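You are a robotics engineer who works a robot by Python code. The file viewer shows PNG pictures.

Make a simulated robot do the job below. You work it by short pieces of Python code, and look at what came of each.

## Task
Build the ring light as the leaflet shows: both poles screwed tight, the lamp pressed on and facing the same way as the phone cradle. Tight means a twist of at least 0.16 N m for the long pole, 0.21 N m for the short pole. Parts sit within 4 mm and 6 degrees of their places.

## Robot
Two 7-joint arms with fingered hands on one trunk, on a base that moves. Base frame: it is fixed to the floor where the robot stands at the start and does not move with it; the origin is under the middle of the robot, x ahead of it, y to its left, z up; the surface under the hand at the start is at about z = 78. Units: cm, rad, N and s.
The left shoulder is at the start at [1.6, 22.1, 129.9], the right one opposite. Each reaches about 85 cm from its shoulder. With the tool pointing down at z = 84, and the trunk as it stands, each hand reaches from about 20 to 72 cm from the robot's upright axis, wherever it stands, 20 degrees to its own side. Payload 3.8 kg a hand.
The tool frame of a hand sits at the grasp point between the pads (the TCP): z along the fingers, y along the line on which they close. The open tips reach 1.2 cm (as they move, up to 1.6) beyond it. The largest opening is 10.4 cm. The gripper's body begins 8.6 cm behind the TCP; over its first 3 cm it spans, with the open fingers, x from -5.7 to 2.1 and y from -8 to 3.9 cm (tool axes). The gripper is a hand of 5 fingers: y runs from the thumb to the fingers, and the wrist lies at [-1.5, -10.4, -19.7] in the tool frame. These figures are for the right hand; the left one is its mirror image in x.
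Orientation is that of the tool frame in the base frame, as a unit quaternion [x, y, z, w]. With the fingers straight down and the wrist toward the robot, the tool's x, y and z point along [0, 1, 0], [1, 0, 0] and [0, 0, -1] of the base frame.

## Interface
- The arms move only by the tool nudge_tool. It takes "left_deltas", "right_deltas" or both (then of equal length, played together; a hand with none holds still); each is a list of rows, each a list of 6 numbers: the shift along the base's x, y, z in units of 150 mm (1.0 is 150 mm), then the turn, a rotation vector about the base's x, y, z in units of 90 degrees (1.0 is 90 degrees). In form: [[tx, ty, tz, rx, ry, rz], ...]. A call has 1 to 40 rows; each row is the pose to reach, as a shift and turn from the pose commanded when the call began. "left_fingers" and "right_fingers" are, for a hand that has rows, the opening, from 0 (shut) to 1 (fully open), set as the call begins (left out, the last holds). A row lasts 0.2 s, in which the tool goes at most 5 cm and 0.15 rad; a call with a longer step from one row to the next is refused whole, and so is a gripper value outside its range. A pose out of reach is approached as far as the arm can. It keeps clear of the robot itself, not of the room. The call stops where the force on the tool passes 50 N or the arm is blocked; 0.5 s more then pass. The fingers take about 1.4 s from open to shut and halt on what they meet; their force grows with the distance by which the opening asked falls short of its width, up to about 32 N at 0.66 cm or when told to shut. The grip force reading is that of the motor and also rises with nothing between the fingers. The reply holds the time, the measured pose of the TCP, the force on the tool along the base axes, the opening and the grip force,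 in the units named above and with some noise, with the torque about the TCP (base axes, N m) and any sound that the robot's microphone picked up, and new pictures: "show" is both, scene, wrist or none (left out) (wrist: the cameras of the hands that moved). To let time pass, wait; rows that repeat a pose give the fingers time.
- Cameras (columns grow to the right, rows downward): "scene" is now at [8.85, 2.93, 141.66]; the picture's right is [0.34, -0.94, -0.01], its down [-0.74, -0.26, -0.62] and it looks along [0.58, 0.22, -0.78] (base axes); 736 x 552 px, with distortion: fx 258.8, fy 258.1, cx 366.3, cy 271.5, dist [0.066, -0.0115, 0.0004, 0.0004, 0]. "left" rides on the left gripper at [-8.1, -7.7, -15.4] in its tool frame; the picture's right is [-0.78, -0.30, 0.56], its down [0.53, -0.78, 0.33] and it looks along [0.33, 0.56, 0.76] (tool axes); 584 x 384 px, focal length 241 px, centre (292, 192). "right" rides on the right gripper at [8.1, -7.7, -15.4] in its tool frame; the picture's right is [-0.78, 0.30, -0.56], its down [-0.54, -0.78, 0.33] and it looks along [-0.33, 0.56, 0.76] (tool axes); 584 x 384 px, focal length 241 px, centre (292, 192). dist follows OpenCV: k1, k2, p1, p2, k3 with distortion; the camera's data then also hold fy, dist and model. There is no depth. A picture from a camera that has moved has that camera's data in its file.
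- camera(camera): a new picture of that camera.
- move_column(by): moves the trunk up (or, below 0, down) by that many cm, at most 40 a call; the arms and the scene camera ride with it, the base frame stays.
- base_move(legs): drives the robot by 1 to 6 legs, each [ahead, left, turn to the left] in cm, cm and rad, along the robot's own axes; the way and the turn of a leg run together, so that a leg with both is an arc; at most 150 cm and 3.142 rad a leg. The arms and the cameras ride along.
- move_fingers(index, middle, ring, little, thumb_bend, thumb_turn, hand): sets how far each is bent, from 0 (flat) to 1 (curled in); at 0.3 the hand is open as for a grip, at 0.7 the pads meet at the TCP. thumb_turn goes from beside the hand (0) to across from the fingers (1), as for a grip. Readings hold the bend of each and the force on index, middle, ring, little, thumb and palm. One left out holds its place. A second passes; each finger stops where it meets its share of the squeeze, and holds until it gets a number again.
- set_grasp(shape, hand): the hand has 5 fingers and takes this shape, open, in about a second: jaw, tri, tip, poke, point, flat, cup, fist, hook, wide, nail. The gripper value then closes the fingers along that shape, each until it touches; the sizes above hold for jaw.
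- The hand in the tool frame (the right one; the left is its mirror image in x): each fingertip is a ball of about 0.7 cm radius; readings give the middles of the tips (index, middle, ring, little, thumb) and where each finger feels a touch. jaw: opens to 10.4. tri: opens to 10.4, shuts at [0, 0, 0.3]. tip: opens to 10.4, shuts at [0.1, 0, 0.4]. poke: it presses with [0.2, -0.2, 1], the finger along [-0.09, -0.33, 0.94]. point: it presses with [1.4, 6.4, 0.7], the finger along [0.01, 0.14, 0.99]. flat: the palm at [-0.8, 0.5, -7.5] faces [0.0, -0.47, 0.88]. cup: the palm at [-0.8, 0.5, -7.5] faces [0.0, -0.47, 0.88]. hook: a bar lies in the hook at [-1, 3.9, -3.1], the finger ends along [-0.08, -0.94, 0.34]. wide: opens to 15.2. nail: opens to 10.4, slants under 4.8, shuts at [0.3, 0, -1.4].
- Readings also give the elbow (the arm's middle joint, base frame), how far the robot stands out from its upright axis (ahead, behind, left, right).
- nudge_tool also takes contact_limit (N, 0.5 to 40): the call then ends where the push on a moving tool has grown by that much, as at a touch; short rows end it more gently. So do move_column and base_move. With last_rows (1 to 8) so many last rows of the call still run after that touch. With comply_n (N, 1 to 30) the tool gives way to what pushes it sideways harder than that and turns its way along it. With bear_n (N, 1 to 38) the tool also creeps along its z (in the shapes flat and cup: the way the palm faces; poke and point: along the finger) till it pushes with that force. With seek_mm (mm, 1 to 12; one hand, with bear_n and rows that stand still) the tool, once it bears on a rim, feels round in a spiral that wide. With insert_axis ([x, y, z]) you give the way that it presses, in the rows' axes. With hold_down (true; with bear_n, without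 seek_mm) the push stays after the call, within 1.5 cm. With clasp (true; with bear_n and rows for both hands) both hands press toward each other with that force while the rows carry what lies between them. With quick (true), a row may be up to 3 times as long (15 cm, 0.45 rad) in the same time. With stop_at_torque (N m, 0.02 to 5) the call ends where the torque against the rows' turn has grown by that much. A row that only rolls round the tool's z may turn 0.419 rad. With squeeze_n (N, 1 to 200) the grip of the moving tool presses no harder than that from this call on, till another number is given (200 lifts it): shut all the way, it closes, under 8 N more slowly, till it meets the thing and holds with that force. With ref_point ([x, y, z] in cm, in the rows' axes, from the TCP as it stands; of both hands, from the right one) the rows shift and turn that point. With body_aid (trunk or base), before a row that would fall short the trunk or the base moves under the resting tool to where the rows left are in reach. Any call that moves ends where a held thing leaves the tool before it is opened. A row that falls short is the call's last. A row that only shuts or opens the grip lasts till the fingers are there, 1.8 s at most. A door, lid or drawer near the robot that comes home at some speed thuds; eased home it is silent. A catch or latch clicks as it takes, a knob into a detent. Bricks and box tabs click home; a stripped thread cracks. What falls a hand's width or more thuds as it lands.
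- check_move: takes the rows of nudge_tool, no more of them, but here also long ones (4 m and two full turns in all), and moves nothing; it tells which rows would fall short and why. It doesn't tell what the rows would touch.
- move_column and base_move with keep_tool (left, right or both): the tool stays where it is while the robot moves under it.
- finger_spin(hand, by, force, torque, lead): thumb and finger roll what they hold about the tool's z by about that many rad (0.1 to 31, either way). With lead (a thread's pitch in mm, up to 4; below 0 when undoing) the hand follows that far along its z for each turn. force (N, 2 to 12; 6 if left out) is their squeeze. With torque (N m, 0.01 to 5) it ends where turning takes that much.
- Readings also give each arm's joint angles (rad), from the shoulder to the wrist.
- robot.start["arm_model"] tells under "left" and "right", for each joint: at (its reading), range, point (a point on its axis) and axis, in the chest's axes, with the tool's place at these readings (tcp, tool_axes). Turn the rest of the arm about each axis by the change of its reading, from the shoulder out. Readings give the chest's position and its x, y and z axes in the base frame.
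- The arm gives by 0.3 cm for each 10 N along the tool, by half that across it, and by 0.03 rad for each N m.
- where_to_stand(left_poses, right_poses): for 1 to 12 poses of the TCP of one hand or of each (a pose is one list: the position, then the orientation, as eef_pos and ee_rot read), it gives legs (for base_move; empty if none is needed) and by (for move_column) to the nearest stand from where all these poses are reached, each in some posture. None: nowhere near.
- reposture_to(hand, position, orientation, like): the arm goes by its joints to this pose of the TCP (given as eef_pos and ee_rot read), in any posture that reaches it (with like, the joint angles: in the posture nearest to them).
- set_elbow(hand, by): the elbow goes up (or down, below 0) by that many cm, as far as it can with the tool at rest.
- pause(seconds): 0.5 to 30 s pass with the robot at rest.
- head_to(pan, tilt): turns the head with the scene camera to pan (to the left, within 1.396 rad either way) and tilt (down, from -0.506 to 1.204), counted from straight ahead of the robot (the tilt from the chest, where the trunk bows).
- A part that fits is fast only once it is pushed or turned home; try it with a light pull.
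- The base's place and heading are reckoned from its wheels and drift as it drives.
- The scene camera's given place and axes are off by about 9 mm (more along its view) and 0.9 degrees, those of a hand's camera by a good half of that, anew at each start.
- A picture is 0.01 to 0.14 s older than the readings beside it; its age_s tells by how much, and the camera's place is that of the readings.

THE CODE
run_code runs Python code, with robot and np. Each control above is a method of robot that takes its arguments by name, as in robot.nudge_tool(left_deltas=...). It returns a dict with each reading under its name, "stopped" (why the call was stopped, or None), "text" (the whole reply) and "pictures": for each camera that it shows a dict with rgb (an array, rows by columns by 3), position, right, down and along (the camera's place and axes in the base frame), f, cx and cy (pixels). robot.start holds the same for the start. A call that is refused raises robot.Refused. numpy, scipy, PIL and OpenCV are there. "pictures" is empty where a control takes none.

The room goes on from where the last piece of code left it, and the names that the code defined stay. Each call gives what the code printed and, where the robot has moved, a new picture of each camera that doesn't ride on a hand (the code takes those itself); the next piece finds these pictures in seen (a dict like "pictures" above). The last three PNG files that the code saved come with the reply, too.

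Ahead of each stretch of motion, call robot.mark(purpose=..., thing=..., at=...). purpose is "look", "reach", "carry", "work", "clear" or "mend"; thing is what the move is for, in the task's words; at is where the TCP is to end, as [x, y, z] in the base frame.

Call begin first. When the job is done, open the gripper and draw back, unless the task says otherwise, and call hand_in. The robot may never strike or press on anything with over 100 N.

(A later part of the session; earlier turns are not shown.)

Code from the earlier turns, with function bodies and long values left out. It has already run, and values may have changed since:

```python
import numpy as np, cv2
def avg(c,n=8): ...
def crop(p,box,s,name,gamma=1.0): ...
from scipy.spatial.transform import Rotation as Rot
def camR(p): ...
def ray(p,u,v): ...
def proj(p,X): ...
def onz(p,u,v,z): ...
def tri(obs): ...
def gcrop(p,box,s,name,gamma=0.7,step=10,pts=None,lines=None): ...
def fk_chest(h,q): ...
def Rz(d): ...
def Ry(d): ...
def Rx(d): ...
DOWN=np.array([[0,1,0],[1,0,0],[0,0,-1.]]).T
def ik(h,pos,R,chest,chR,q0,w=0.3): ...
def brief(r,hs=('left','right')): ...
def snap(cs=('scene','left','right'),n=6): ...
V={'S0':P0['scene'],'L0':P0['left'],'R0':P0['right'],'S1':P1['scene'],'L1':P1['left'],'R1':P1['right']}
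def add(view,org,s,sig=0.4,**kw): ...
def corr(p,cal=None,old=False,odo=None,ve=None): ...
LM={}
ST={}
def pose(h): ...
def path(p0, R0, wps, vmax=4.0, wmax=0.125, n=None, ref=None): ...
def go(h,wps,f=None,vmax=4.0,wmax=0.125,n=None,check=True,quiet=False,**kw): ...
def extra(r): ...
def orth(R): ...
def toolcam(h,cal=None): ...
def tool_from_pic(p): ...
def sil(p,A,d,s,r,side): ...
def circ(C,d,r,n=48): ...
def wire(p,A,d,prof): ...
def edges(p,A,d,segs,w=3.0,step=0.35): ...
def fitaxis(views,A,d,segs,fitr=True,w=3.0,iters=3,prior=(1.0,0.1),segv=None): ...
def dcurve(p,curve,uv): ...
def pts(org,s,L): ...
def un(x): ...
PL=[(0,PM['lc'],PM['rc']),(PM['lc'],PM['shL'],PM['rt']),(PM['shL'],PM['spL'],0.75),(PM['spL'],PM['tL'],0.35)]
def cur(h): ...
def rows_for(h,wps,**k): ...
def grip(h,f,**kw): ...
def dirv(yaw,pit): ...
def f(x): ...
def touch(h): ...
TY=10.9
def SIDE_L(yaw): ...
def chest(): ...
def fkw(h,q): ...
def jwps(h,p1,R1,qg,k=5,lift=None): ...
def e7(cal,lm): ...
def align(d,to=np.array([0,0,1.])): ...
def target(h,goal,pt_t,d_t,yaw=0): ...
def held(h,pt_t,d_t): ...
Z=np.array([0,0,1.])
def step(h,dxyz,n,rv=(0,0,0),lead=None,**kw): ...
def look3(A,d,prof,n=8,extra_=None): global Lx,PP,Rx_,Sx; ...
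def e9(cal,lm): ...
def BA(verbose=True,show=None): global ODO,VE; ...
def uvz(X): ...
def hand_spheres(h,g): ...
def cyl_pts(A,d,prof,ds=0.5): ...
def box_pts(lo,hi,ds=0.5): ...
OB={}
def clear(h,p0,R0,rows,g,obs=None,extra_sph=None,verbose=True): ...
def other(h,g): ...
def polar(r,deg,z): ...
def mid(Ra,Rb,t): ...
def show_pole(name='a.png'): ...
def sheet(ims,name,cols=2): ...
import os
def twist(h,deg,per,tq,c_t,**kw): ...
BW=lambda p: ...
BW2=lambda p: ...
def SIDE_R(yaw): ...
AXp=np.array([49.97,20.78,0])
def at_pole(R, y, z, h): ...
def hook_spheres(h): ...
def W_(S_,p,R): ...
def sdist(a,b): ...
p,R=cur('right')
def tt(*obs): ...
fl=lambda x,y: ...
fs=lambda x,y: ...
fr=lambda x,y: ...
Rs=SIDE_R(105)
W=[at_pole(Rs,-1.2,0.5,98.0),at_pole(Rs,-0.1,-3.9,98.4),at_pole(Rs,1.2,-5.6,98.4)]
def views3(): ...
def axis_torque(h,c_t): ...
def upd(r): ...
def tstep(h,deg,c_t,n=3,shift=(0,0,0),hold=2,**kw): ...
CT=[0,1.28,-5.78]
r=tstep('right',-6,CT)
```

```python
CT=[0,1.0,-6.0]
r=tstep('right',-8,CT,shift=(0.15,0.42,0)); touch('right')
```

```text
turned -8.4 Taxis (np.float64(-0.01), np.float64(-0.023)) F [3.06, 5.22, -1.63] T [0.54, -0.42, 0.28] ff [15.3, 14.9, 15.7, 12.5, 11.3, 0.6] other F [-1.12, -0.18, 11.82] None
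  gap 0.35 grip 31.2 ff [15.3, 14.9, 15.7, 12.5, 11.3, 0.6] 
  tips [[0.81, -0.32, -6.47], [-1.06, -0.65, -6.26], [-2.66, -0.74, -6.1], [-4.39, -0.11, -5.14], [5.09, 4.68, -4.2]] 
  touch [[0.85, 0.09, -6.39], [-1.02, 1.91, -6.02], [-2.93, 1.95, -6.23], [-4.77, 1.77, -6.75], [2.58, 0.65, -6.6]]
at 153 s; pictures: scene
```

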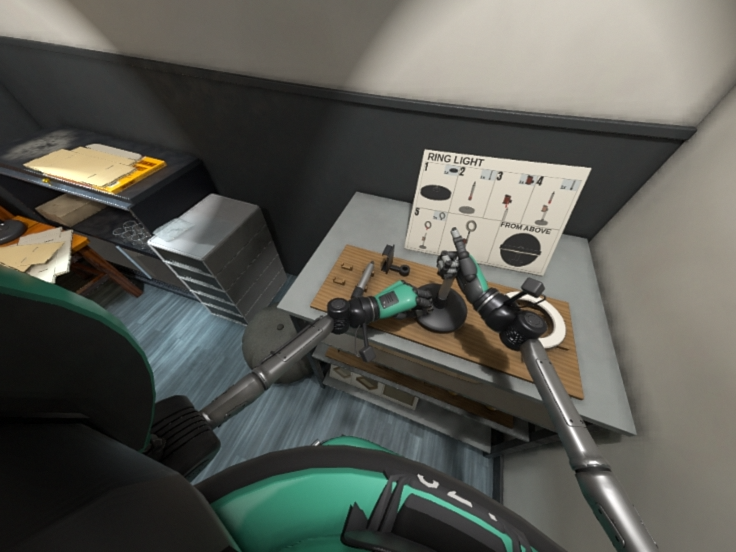

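```python
CT=[0,0.85,-6.2]
def relief(h,k=0.06):
    F=np.array(ST.get(h+'_mean force') or ST[h+'_wrist_force']); return (k*F[0],k*F[1],0.3*k*F[2])
r=tstep('right',-12,CT,n=4,shift=relief('right'),stop_at_torque=0.35); touch('right'); print(ST['right_joint angles'],ST['right_bend'])
if abs(axis_torque('right',CT)[0])<0.12:
    r=tstep('right',-10,CT,n=4,shift=relief('right'),stop_at_torque=0.35); touch('right'); print(ST['right_joint angles'],ST['right_bend'])
views3()
```

```text
turned -12.2 Taxis (np.float64(0.125), np.float64(0.115)) F [0.75, 0.95, -0.68] T [0.37, -0.62, 0.18] ff [14.6, 13.9, 23.5, 11.6, 13.2, 2.1] other F [-1.05, -0.27, 12.17] None
  gap 0.24 grip 32.0 ff [14.6, 13.9, 23.5, 11.6, 13.2, 2.1] 
  tips [[0.79, -0.41, -6.58], [-1.06, -0.82, -6.65], [-2.68, -0.81, -6.39], [-4.41, -0.15, -5.31], [5.37, 4.63, -4.29]] 
  touch [[0.75, 0.06, -6.49], [-0.97, 1.74, -6.08], [-2.87, 1.79, -6.27], [-4.89, 1.72, -6.88], [2.67, 0.58, -6.69]]
[0.117, 0.072, -0.37, 1.449, 1.88, -0.389, -0.223] [1.0, 1.0, 1.0, 0.88, 0.78, 0.12]
at 155 s; pictures: scene, a.png, b.png, c.png
```

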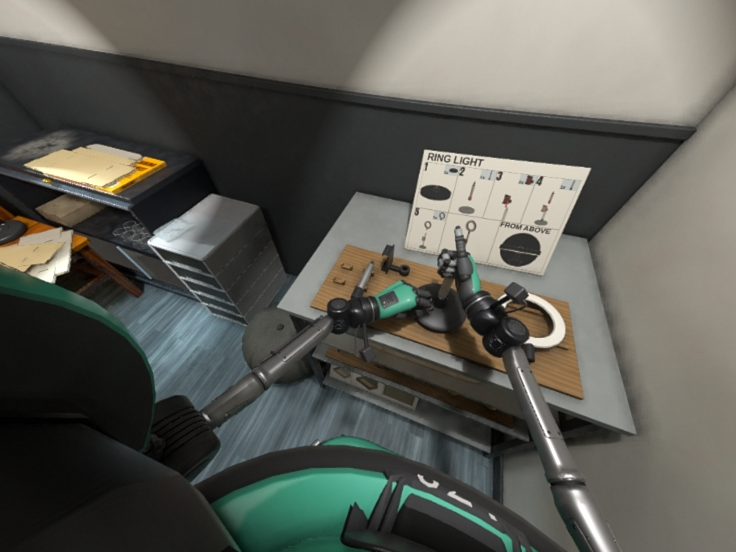

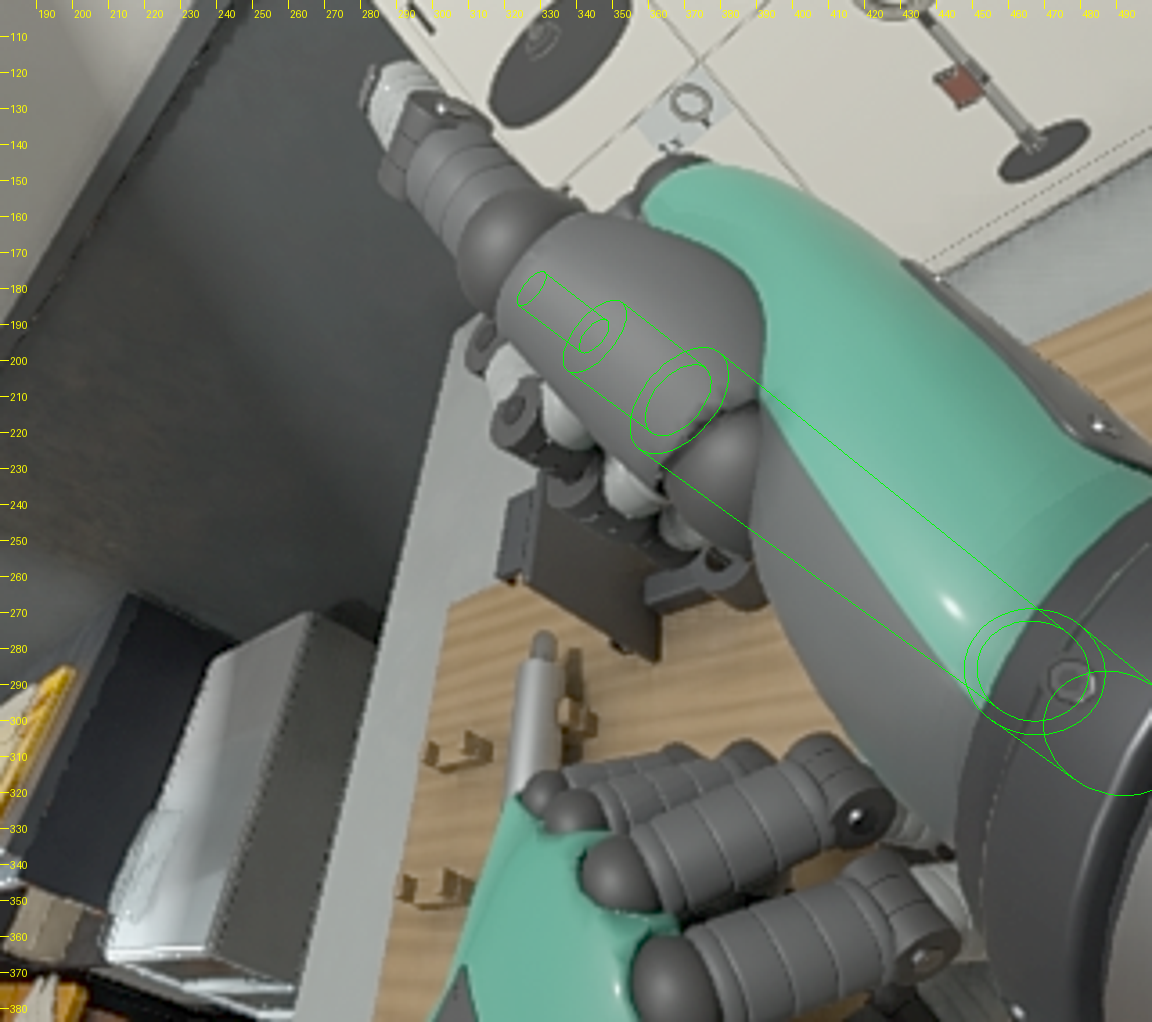

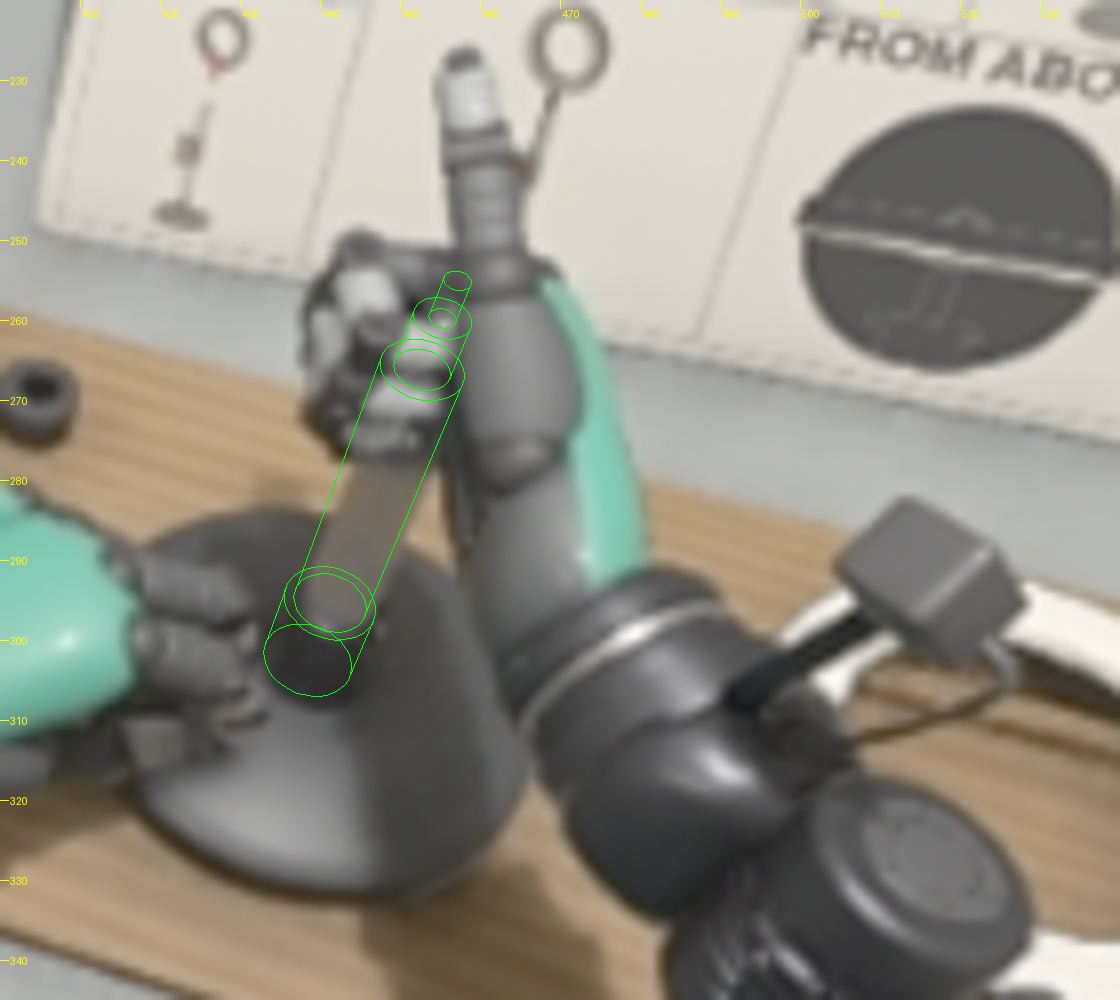

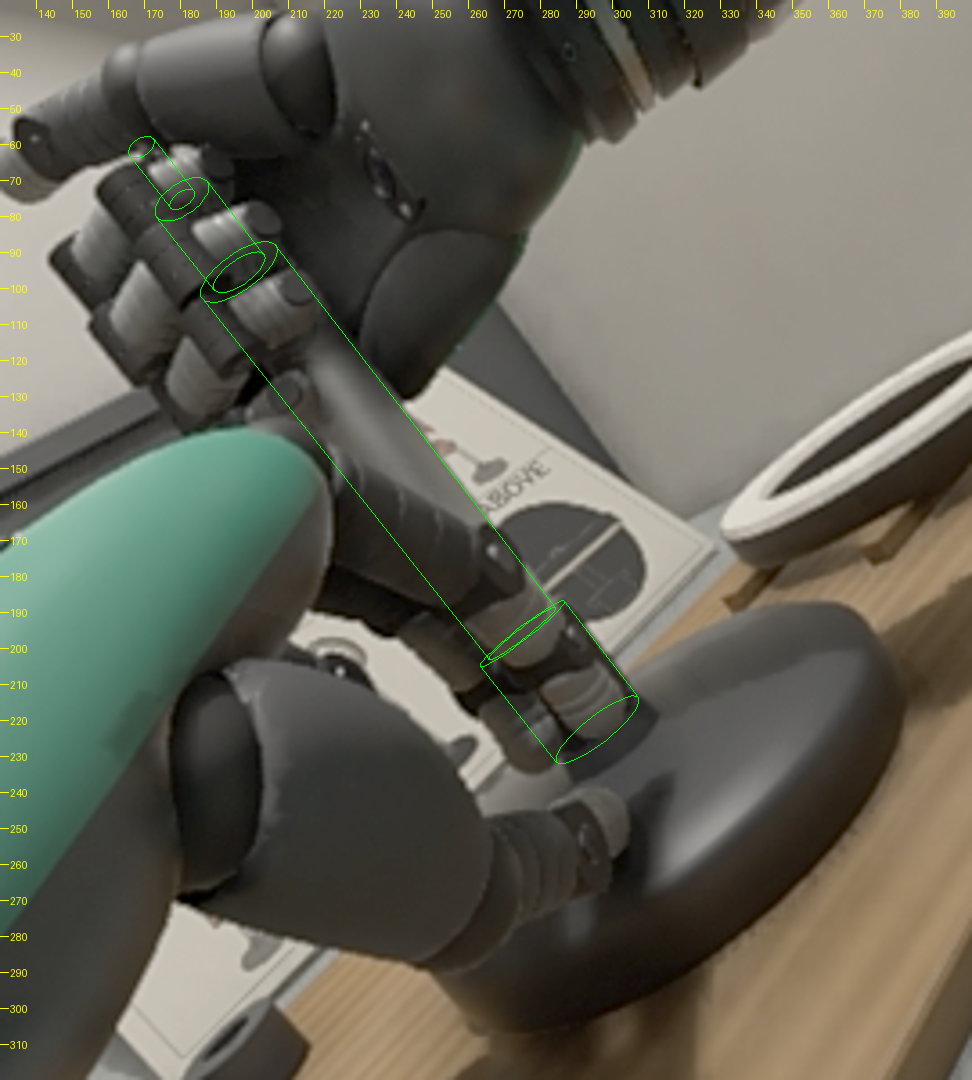

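```python
CT=[0,0.75,-6.3]
for i in range(3):
    r=tstep('right',-5,CT,n=2,shift=relief('right',0.04),stop_at_torque=0.3); print(ST['right_joint angles'])
    if axis_torque('right',CT)[1]>0.21 or r['stopped']: break
touch('right')
```

```text
turned -4.8 Taxis (np.float64(0.195), np.float64(0.247)) F [1.46, 1.25, 0.32] T [0.4, -0.73, 0.29] ff [14.5, 13.7, 23.5, 16.1, 14.1, 2.4] other F [-0.81, -0.09, 12.12] None
[0.086, 0.028, -0.354, 1.468, 1.855, -0.312, -0.251]
  gap 0.22 grip 32.1 ff [14.5, 13.7, 23.5, 16.1, 14.1, 2.4] 
  tips [[0.83, -0.35, -6.76], [-1.06, -0.82, -6.65], [-2.74, -0.75, -6.5], [-4.48, -0.23, -5.36], [5.35, 4.65, -4.17]] 
  touch [[0.76, 0.05, -6.51], [-1.0, 1.83, -6.11], [-2.96, 1.78, -6.34], [-4.79, 1.77, -6.86], [2.57, 0.75, -6.73]]
at 157 s; pictures: scene
```

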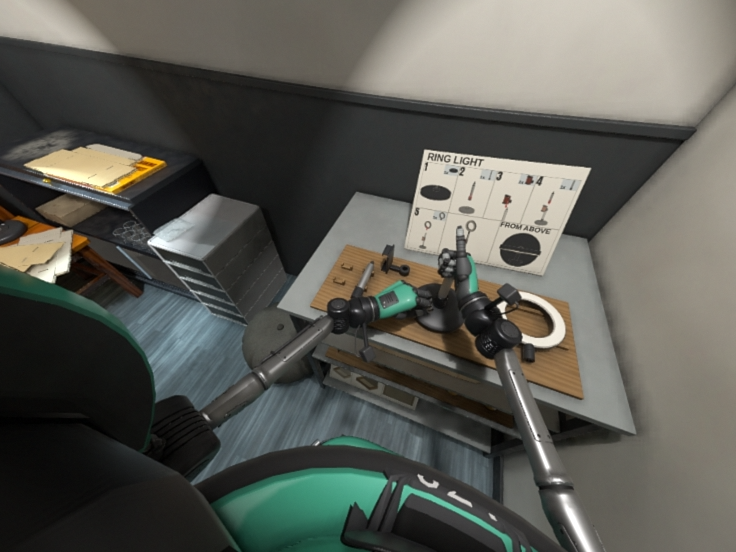

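```python
r=tstep('right',-3,CT,n=2,hold=3,shift=relief('right',0.04),stop_at_torque=0.3); print(ST['right_joint angles'],ST['left_torque']); touch('right')
```

```text
turned -2.9 Taxis (np.float64(0.24), np.float64(0.249)) F [1.45, 1.52, -4.4] T [0.7, -0.71, 0.33] ff [14.4, 13.8, 23.0, 16.7, 11.8, 2.7] other F [-0.98, 0.46, 12.63] None
[0.061, -0.016, -0.33, 1.477, 1.85, -0.283, -0.29] [-0.02, 0.07, -0.04]
  gap 0.22 grip 31.9 ff [14.4, 13.8, 23.0, 16.7, 11.8, 2.7] 
  tips [[0.82, -0.42, -6.58], [-1.01, -0.79, -6.64], [-2.74, -0.75, -6.5], [-4.48, -0.23, -5.36], [5.21, 4.61, -4.27]] 
  touch [[0.76, -0.01, -6.61], [-0.92, 1.84, -6.14], [-2.88, 1.78, -6.31], [-4.88, 1.7, -6.87], [2.54, 0.56, -6.7]]
at 158 s; pictures: scene
```

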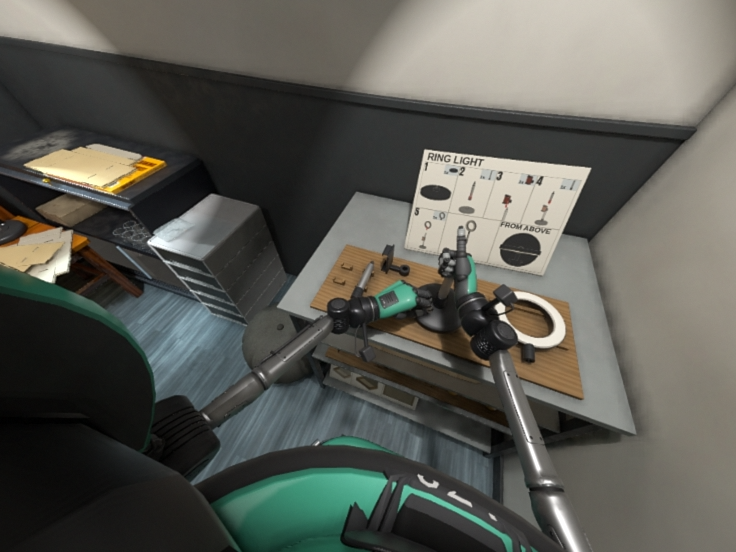

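```python
def boxw(lo,hi):
    x0,y0,z0=lo;x1,y1,z1=hi
    return [np.array(a,float) for a in ([[x0,y0,z0],[x1,y0,z0],[x1,y1,z0],[x0,y1,z0],[x0,y0,z0]],[[x0,y0,z1],[x1,y0,z1],[x1,y1,z1],[x0,y1,z1],[x0,y0,z1]],[[x0,y0,z0],[x0,y0,z1]],[[x1,y0,z0],[x1,y0,z1]],[[x1,y1,z0],[x1,y1,z1]],[[x0,y1,z0],[x0,y1,z1]])]
CM=dict(b=4.65,t=0.55,w=2.7,top=5.7,bot=-2.0,jw=2.0,jf=6.9,jt=5.6,jb=4.9,R=1.55,r=0.8)
def cradle_w(C,Rm,m=None):
    m=m or CM
    L=boxw((-m['w'],m['b'],m['bot']),(m['w'],m['b']+m['t'],m['top']))+boxw((-m['jw'],m['jf']-0.3,m['jb']),(m['jw'],m['jf'],m['jt']))
    L+=[circ(np.zeros(3),Z,m['R']),circ(np.zeros(3),Z,m['r']),circ(np.array([0,0,m['bot']]),Z,m['R'])]
    return [l@Rm.T+C for l in L]
CRY=TY-2.5
L7,R9,L1,L2,R1=[corr(V[k],ve=VE[k]) for k in('L7','R9','L1','L2','R1')]
gcrop(L7,(0,45,130,190),8,'a.png',0.55,5,lines=cradle_w(LM['ch'],Rz(CRY)))
a=gcrop(R9,(175,110,235,190),10,'t.png',0.55,5,lines=cradle_w(LM['ch'],Rz(CRY)))
b=gcrop(L1,(335,78,405,138),10,'t.png',0.55,5,lines=cradle_w(LM['ch'],Rz(CRY))); sheet([a,b],'b.png'); os.remove('t.png')
gcrop(L2,(430,310,584,384),8,'c.png',0.55,5,lines=cradle_w(LM['ch'],Rz(CRY)))
```

```text
at 158 s; pictures: a.png, b.png, c.png
```

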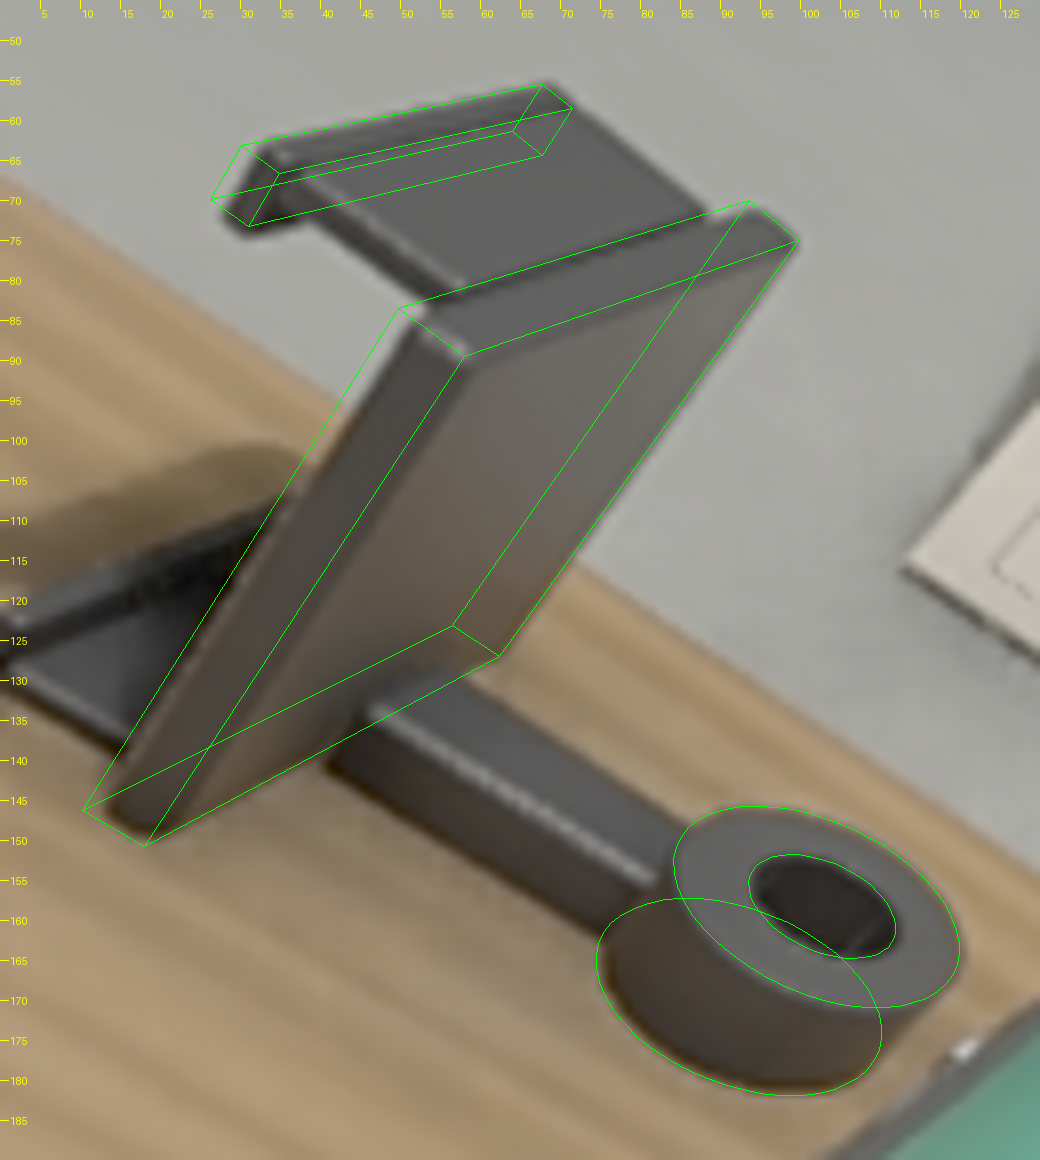

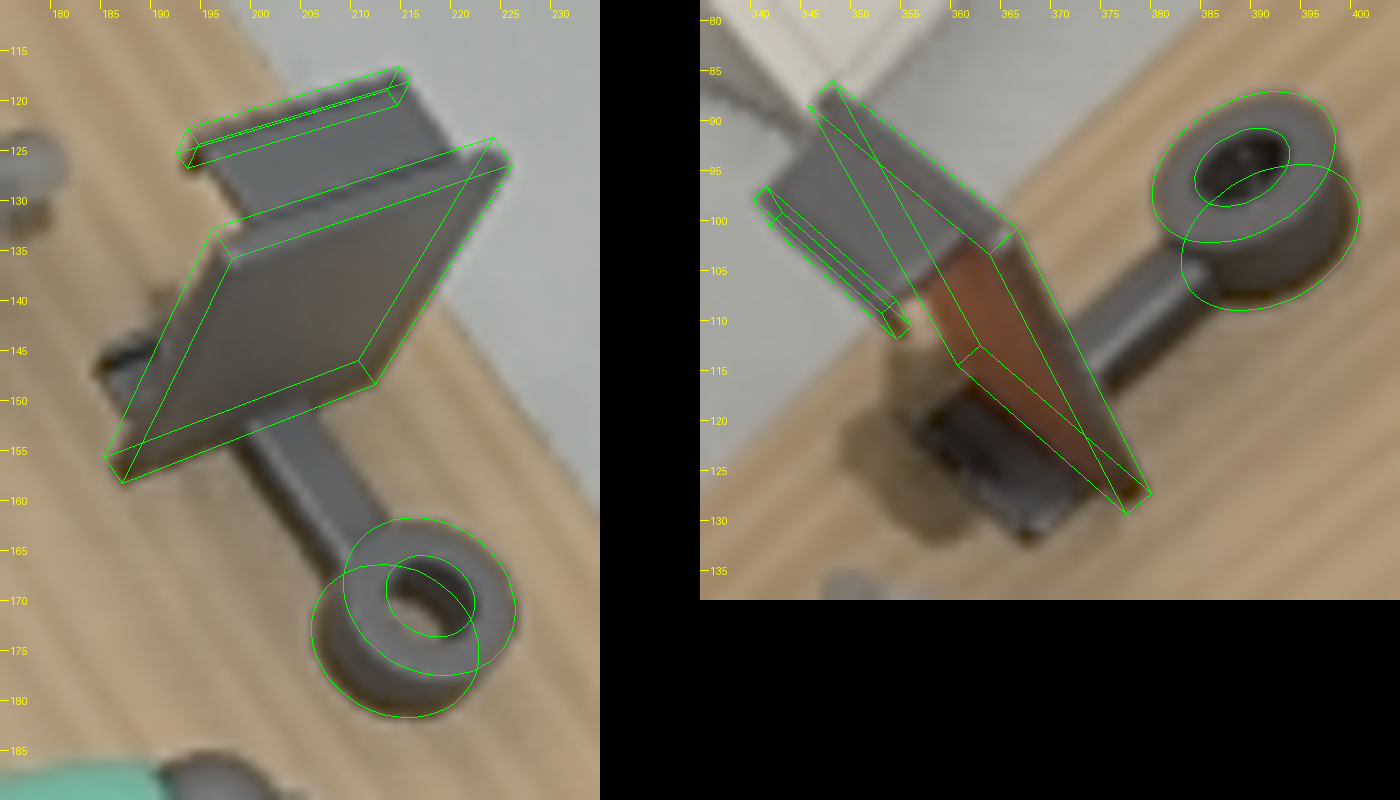

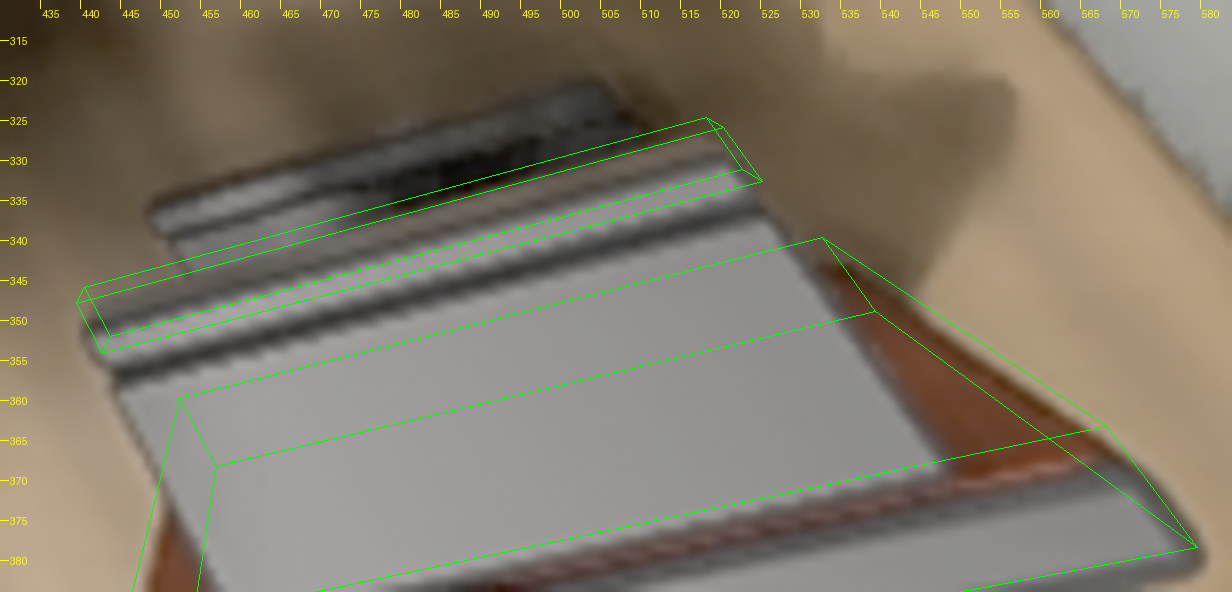

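```python
CM.update(t=0.43,jf=6.78,jt=5.62,jb=4.85,w=2.62)
CH=LM['ch'].copy(); RC=Rz(CRY)
def cradle_grasp(tau):
    R=RC@Ry(-tau)@Rz(-90)@DOWN
    return CH+RC@np.array([0,5.7,5.28])-R@np.array([0,0,0.33]),R
c,cR=chest()
for dz in (0,-5):
  for tau in (0,12,22):
    p,R=cradle_grasp(tau)
    q,e,pp=ik('left',p,R,c+[0,0,dz],cR,np.array([0.6,0.2,-0.3,0.9,0.9,-1.3,-1.3])); print('dz',dz,'tau',tau,'pick',q.round(2),round(e,2),pp[3].round(0))
    for turn in (92,110):
      for h in (99.5,104):
        Cn=AXp+[0,0,h]; p2=Cn+Rz(turn)@(p-CH); q2,e,pp=ik('left',p2,Rz(turn)@R,c+[0,0,dz],cR,np.array([0.5,0.3,-0.5,1.8,0.0,-1.6,0.3])); print('    turn',turn,h,q2.round(2),round(e,2),pp[3].round(0),pp[5].round(0))
```

```text
dz 0 tau 0 pick [ 1.12  0.1  -0.29  0.19  0.96 -1.35 -1.82] 2.77 [ 24.  41. 119.]
    turn 92 99.5 [ 0.48 -0.02 -0.65  1.95 -0.13 -1.81  0.6 ] 0.0 [ 12.  34. 105.] [ 34.  19. 125.]
    turn 92 104 [ 0.58 -0.06 -0.62  1.96 -0.11 -1.92  0.58] 0.0 [ 15.  34. 107.] [ 34.  19. 129.]
    turn 110 99.5 [ 0.52 -0.15 -0.71  1.81 -0.35 -1.92  0.85] 0.0 [ 14.  31. 106.] [ 35.  14. 125.]
    turn 110 104 [ 1.04  0.18 -1.07  1.83  0.37 -2.01  1.38] 0.03 [ 22.  42. 116.] [ 35.  14. 129.]
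dz 0 tau 12 pick [ 0.98  0.14 -0.27  0.43  0.99 -1.29 -1.87] 0.03 [ 21.  42. 116.]
    turn 92 99.5 [ 0.57 -0.05 -0.76  1.85 -0.24 -1.91  0.56] 0.0 [ 14.  34. 106.] [ 35.  15. 125.]
    turn 92 104 [ 0.93  0.15 -0.98  1.86  0.22 -2.01  0.88] 0.03 [ 21.  40. 113.] [ 35.  15. 129.]
    turn 110 99.5 [ 1.15  0.13 -1.29  1.65  0.46 -2.01  1.41] 0.03 [ 23.  40. 118.] [ 37.  11. 125.]
    turn 110 104 [ 1.36  0.15 -1.37  1.67  0.69 -2.01  1.49] 0.02 [ 25.  41. 124.] [ 37.  11. 129.]
dz 0 tau 22 pick [ 0.74  0.22 -0.26  0.84  1.02 -1.22 -1.84] 0.0 [ 17.  43. 110.]
    turn 92 99.5 [ 0.92  0.11 -1.11  1.75  0.11 -2.01  0.85] 0.05 [ 20.  39. 113.] [ 35.  12. 124.]
    turn 92 104 [ 1.25  0.19 -1.3   1.77  0.51 -2.01  1.08] 0.02 [ 24.  42. 121.] [ 35.  12. 128.]
    turn 110 99.5 [ 1.36  0.05 -1.51  1.5   0.7  -2.01  1.45] 0.02 [ 26.  38. 123.] [ 39.   8. 124.]
    turn 110 104 [ 1.52  0.06 -1.55  1.52  0.87 -2.01  1.49] 0.02 [ 26.  38. 128.] [ 39.   8. 128.]
dz -5 tau 0 pick [ 1.2   0.1  -0.28  0.2   0.95 -1.43 -1.77] 1.45 [ 24.  41. 116.]
    turn 92 99.5 [ 0.59 -0.07 -0.62  1.96 -0.1  -1.93  0.57] 0.0 [ 15.  34. 102.] [ 34.  19. 125.]
    turn 92 104 [ 0.9   0.13 -0.78  1.95  0.29 -2.01  0.87] 0.02 [ 20.  40. 108.] [ 34.  19. 129.]
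    turn 110 99.5 [ 1.08  0.19 -1.09  1.83  0.41 -2.01  1.4 ] 0.03 [ 22.  42. 112.] [ 35.  14. 125.]
    turn 110 104 [ 1.29  0.23 -1.17  1.82  0.65 -2.01  1.5 ] 0.02 [ 24.  43. 118.] [ 35.  14. 129.]
dz -5 tau 12 pick [ 0.91  0.2  -0.28  0.72  1.   -1.41 -1.7 ] 0.01 [ 20.  43. 109.]
    turn 92 99.5 [ 0.98  0.17 -1.01  1.86  0.28 -2.01  0.92] 0.03 [ 21.  41. 110.] [ 35.  15. 125.]
    turn 92 104 [ 1.24  0.24 -1.12  1.85  0.57 -2.01  1.08] 0.02 [ 24.  43. 116.] [ 35.  15. 129.]
    turn 110 99.5 [ 1.38  0.15 -1.37  1.67  0.72 -2.01  1.5 ] 0.02 [ 25.  41. 119.] [ 37.  11. 125.]
    turn 110 104 [ 1.54  0.16 -1.4   1.66  0.88 -2.01  1.52] 0.02 [ 26.  41. 124.] [ 37.  11. 129.]
dz -5 tau 22 pick [ 0.73  0.25 -0.26  1.01  1.02 -1.32 -1.72] 0.0 [ 16.  44. 105.]
    turn 92 99.5 [ 1.28  0.19 -1.31  1.77  0.54 -2.01  1.09] 0.02 [ 24.  42. 117.] [ 35.  12. 124.]
    turn 92 104 [ 1.46  0.2  -1.35  1.76  0.73 -2.01  1.14] 0.02 [ 25.  42. 122.] [ 35.  12. 128.]
    turn 110 99.5 [ 1.54  0.06 -1.55  1.52  0.89 -2.01  1.49] 0.02 [ 26.  38. 124.] [ 39.   8. 124.]
    turn 110 104 [ 1.68  0.05 -1.56  1.51  1.03 -2.01  1.48] 0.02 [ 26.  38. 128.] [ 39.   8. 128.]
at 158 s; pictures: none, as the robot has not moved
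```

```python
p0,R0=cur('right')
print('pole in tool',R0.T@(AXp+[0,0,p0[2]]-p0))
W=[at_pole(SIDE_R(73),-0.1,-3.9,98.4),at_pole(SIDE_R(78),-1.4,0.8,98.8),at_pole(SIDE_R(90),-3.5,9,101)]
rows=[[0]*6]+path(p0,R0,W,vmax=3)
c=robot.check_move(right_deltas=rows)['text']; print(c[:200])
robot.mark(purpose='clear',thing='long pole',at=W[-1][0].round(1).tolist())
if c.startswith('every'):
    r=upd(robot.nudge_tool(right_deltas=[[0]*6],right_fingers=1.0)); touch('right'); extra(r); print(r['right_wrist_force'])
    p0,R0=cur('right'); r=go('right',W,vmax=3); brief(r,('left',))
    views3()
```

```text
pole in tool [ 0.117  0.614 -6.236]
every row is in reach
right fingertips at the last pose, as now bent (base frame): [[56.1, 6.2, 101.7], [55.7, 6.0, 99.9], [55.7, 6.1, 98.2], [56.0, 7.3, 96.5], [60.7, 9.5, 106.1]]
  gap 3.99 grip 0.1 ff [0.0, 0.1, 0.0, 0.1, 4.0, 0.7] 
  tips [[0.79, 3.29, -1.62], [-1.04, 3.72, -1.1], [-2.79, 3.01, -1.5], [-4.64, 2.06, -2.95], [4.83, 4.84, -4.17]] 
  touch [None, None, None, None, [2.46, 0.7, -6.6]]
  >> right joints allow a turn about the tool's z of: [0.0, 0.0]
[-1.1, -2.1, 3.3]
t 162.0 stopped: None
  right pos [55.39, 12.67, 100.48] q [-0.462, -0.543, -0.442, 0.544] F [0.5, 0.3, 0.0] T [-0.03, 0.0, 0.0] gap 3.99 grip 0.0
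    joints [0.298, 0.389, -0.264, 1.304, 2.04, -0.784, -0.063] elbow [17.48, -17.83, 104.2] ff [0.0, 0.0, 0.0, 0.1, 0.0, 0.1]
  >> right joints allow a turn about the tool's z of: [2.094, -0.873]
t 162.0 stopped: None
  left pos [45.21, 22.99, 83.63] q [0.837, 0.394, 0.161, 0.345] F [-1.6, 0.4, 11.6] T [-0.03, 0.06, 0.02] gap 1.17 grip 0.0
    joints [0.03, 0.253, -0.363, 1.386, 1.962, -0.571, -1.831] elbow [-1.35, 40.86, 101.52] ff [0.0, 0.1, 0.1, 0.0, 12.2, 0.0]
at 162 s; pictures: scene, a.png, b.png, c.png
```

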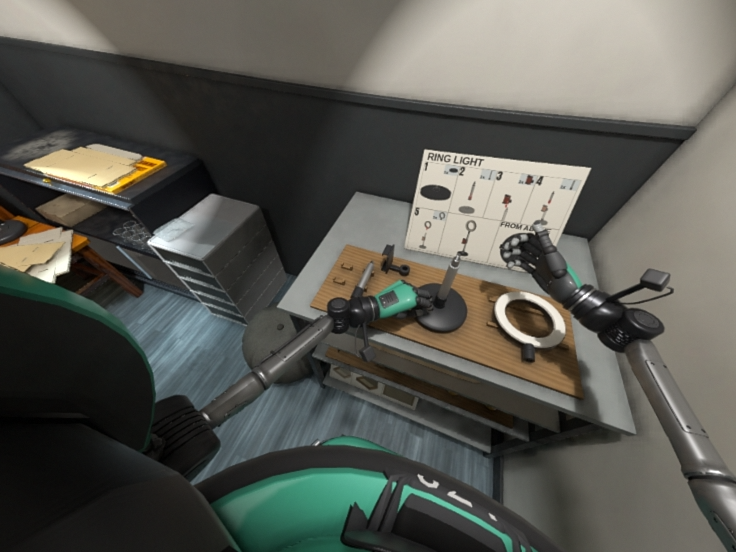

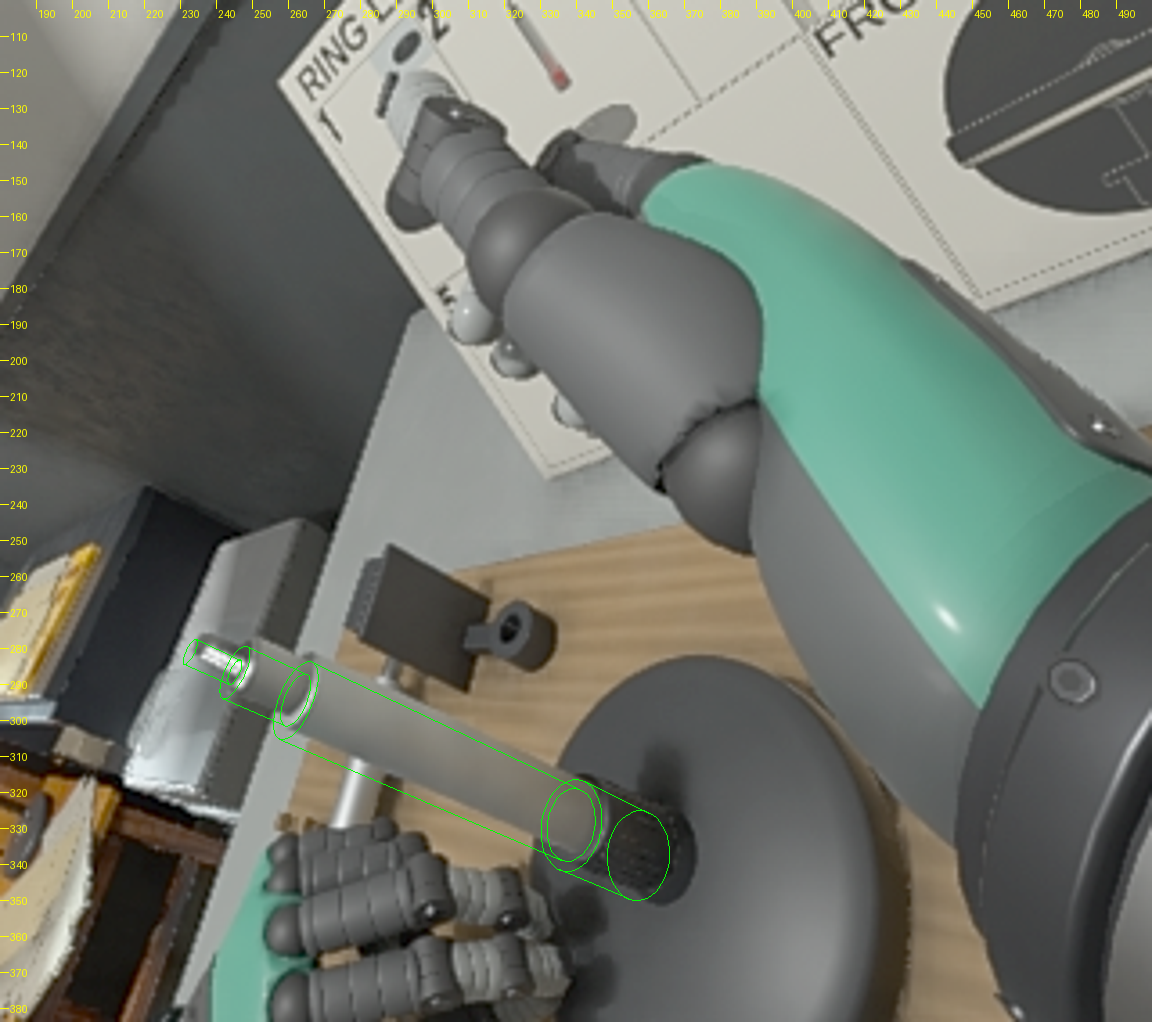

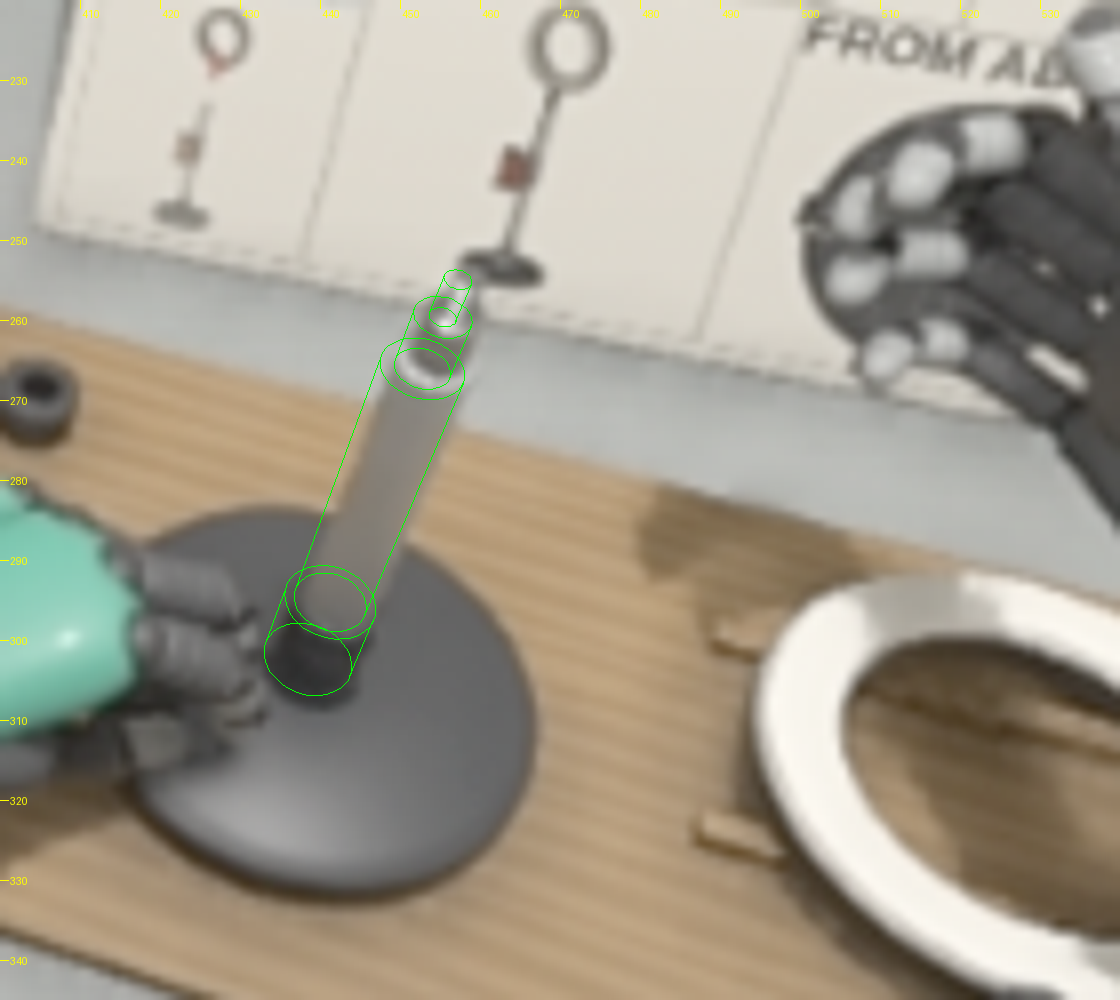

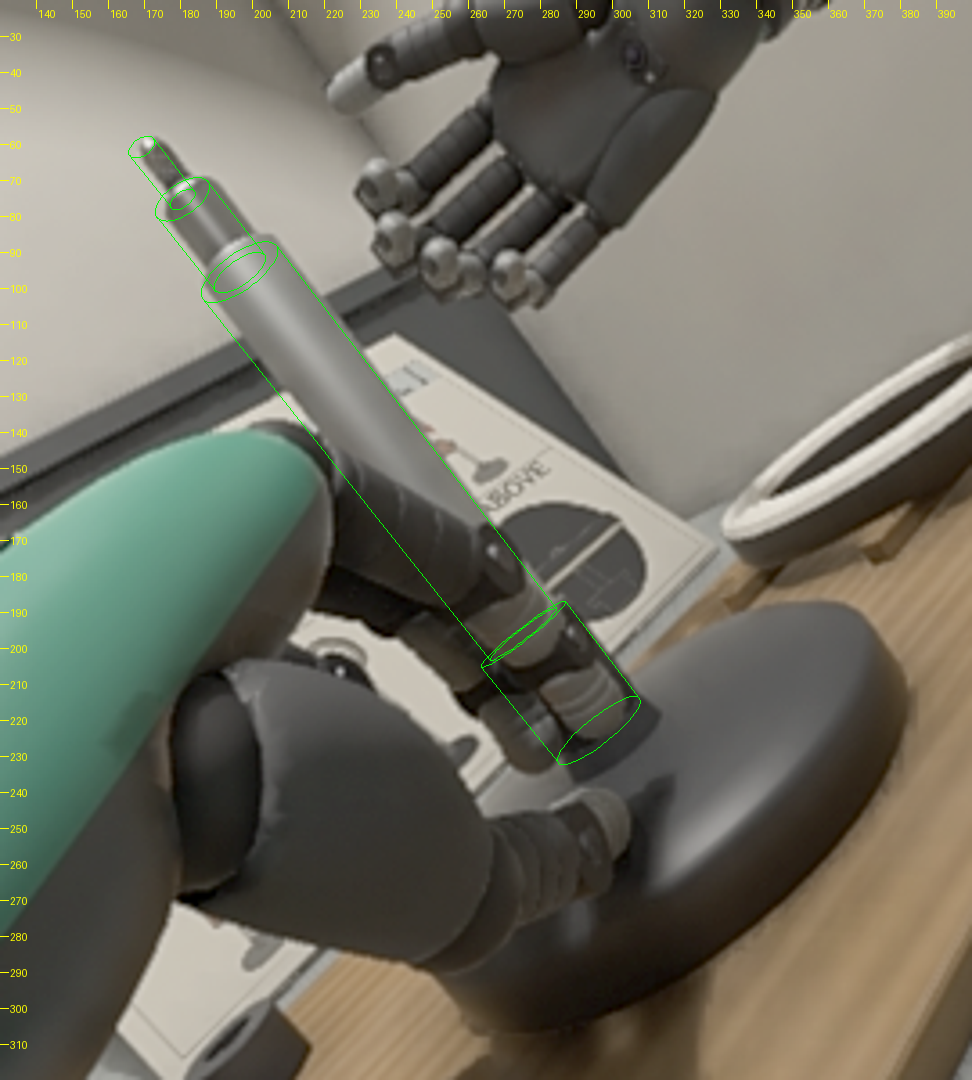

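```python
A,d,_=fitaxis([Lx,Rx_,Sx],AXp+[0,0,82.6],Z,[(6,14,1.12)],fitr=False,w=2.5,segv=lambda iv,e:(iv!=0 or e[2]>8))
AXp=np.r_[(A+10*d)[:2],0]; print(AXp)
OB['pole']=cyl_pts(AXp+[0,0,82.6],Z,PL)
CRL=np.vstack([box_pts((-2.6,4.65,-2.0),(2.6,5.1,5.7)),box_pts((-2,5.1,5.0),(2,6.8,5.6)),box_pts((-2,5.1,-2.0),(2,6.8,-1.2)),box_pts((-.5,1.5,-1.5),(.5,4.6,-.5)),cyl_pts(np.array([0,0,-2.]),Z,[(0,2,1.55)])])
OB['cradle']=CRL@RC.T+CH
pg,Rg=cradle_grasp(17)
p0,R0=cur('left')
W=[(p0+[-0.6,1.5,3.0],mid(R0,Rg,0.1)),(np.array([50,33,92.]),mid(R0,Rg,0.65)),(pg+[-1.0,0,3.6],Rg)]
rows=path(p0,R0,W,vmax=3.5); c=robot.check_move(left_deltas=path(p0,R0,W+[(pg,Rg)]))['text']; print(len(rows),c[:300])
o=clear('left',p0,R0,rows,4.5)
if c.startswith('every') and min(o['pole'])>1.5 and min(o['cradle'])>1:
    robot.mark(purpose='reach',thing='phone cradle',at=pg.round(1).tolist())
    r=upd(robot.nudge_tool(left_deltas=rows,left_fingers=0.42)); brief(r,('left',)); extra(r)
    look3(0,0,0)
    gcrop(Lx,(200,120,440,340),5,'a.png',0.55,10,lines=cradle_w(CH,RC))
    gcrop(Rx_,(250,215,350,310),9,'b.png',0.55,10,lines=cradle_w(CH,RC))
```

```text
n 117 med 0.11 A [50.279 20.565 82.596] d [ 0.001 -0.002  1.   ] r [1.084]
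[50.284 20.542  0.   ]
11 every row is in reach
left fingertips at the last pose, as now bent (base frame): [[55.7, 38.2, 85.5], [57.4, 38.4, 86.1], [56.9, 40.3, 92.2], [57.8, 40.5, 93.2], [56.2, 40.8, 85.9]]
   base [0.0, 2.4, 4.4, 6.3, 8.0, 9.6, 10.1, 10.2, 10.6, 11.1, 11.5]
   pole [1.7, 2.7, 3.4, 3.9, 4.7, 5.6, 6.8, 8.3, 10.2, 12.0, 12.8]
   short >7.2
   cradle [12.1, 12.0, 11.7, 11.3, 9.6, 7.6, 5.9, 4.4, 3.5, 3.0, 2.7]
   board [2.5, 4.7, 6.5, 8.1, 9.5, 10.5, 11.0, 11.1, 11.0, 10.5, 10.1]
t 164.6 stopped: None
  left pos [55.34, 39.46, 89.78] q [0.986, 0.074, 0.148, -0.011] F [0.2, 0.3, 0.6] T [-0.03, 0.01, -0.01] gap 4.51 grip 0.1
    joints [0.894, 0.445, -0.791, 0.901, 1.477, -1.14, -1.644] elbow [16.88, 48.63, 114.09] ff [0.0, 0.0, 0.0, 0.0, 0.1, 0.0]
  >> left joints allow a turn about the tool's z of: [0.524, -3.84]
at 165 s; pictures: scene, a.png, b.png
```

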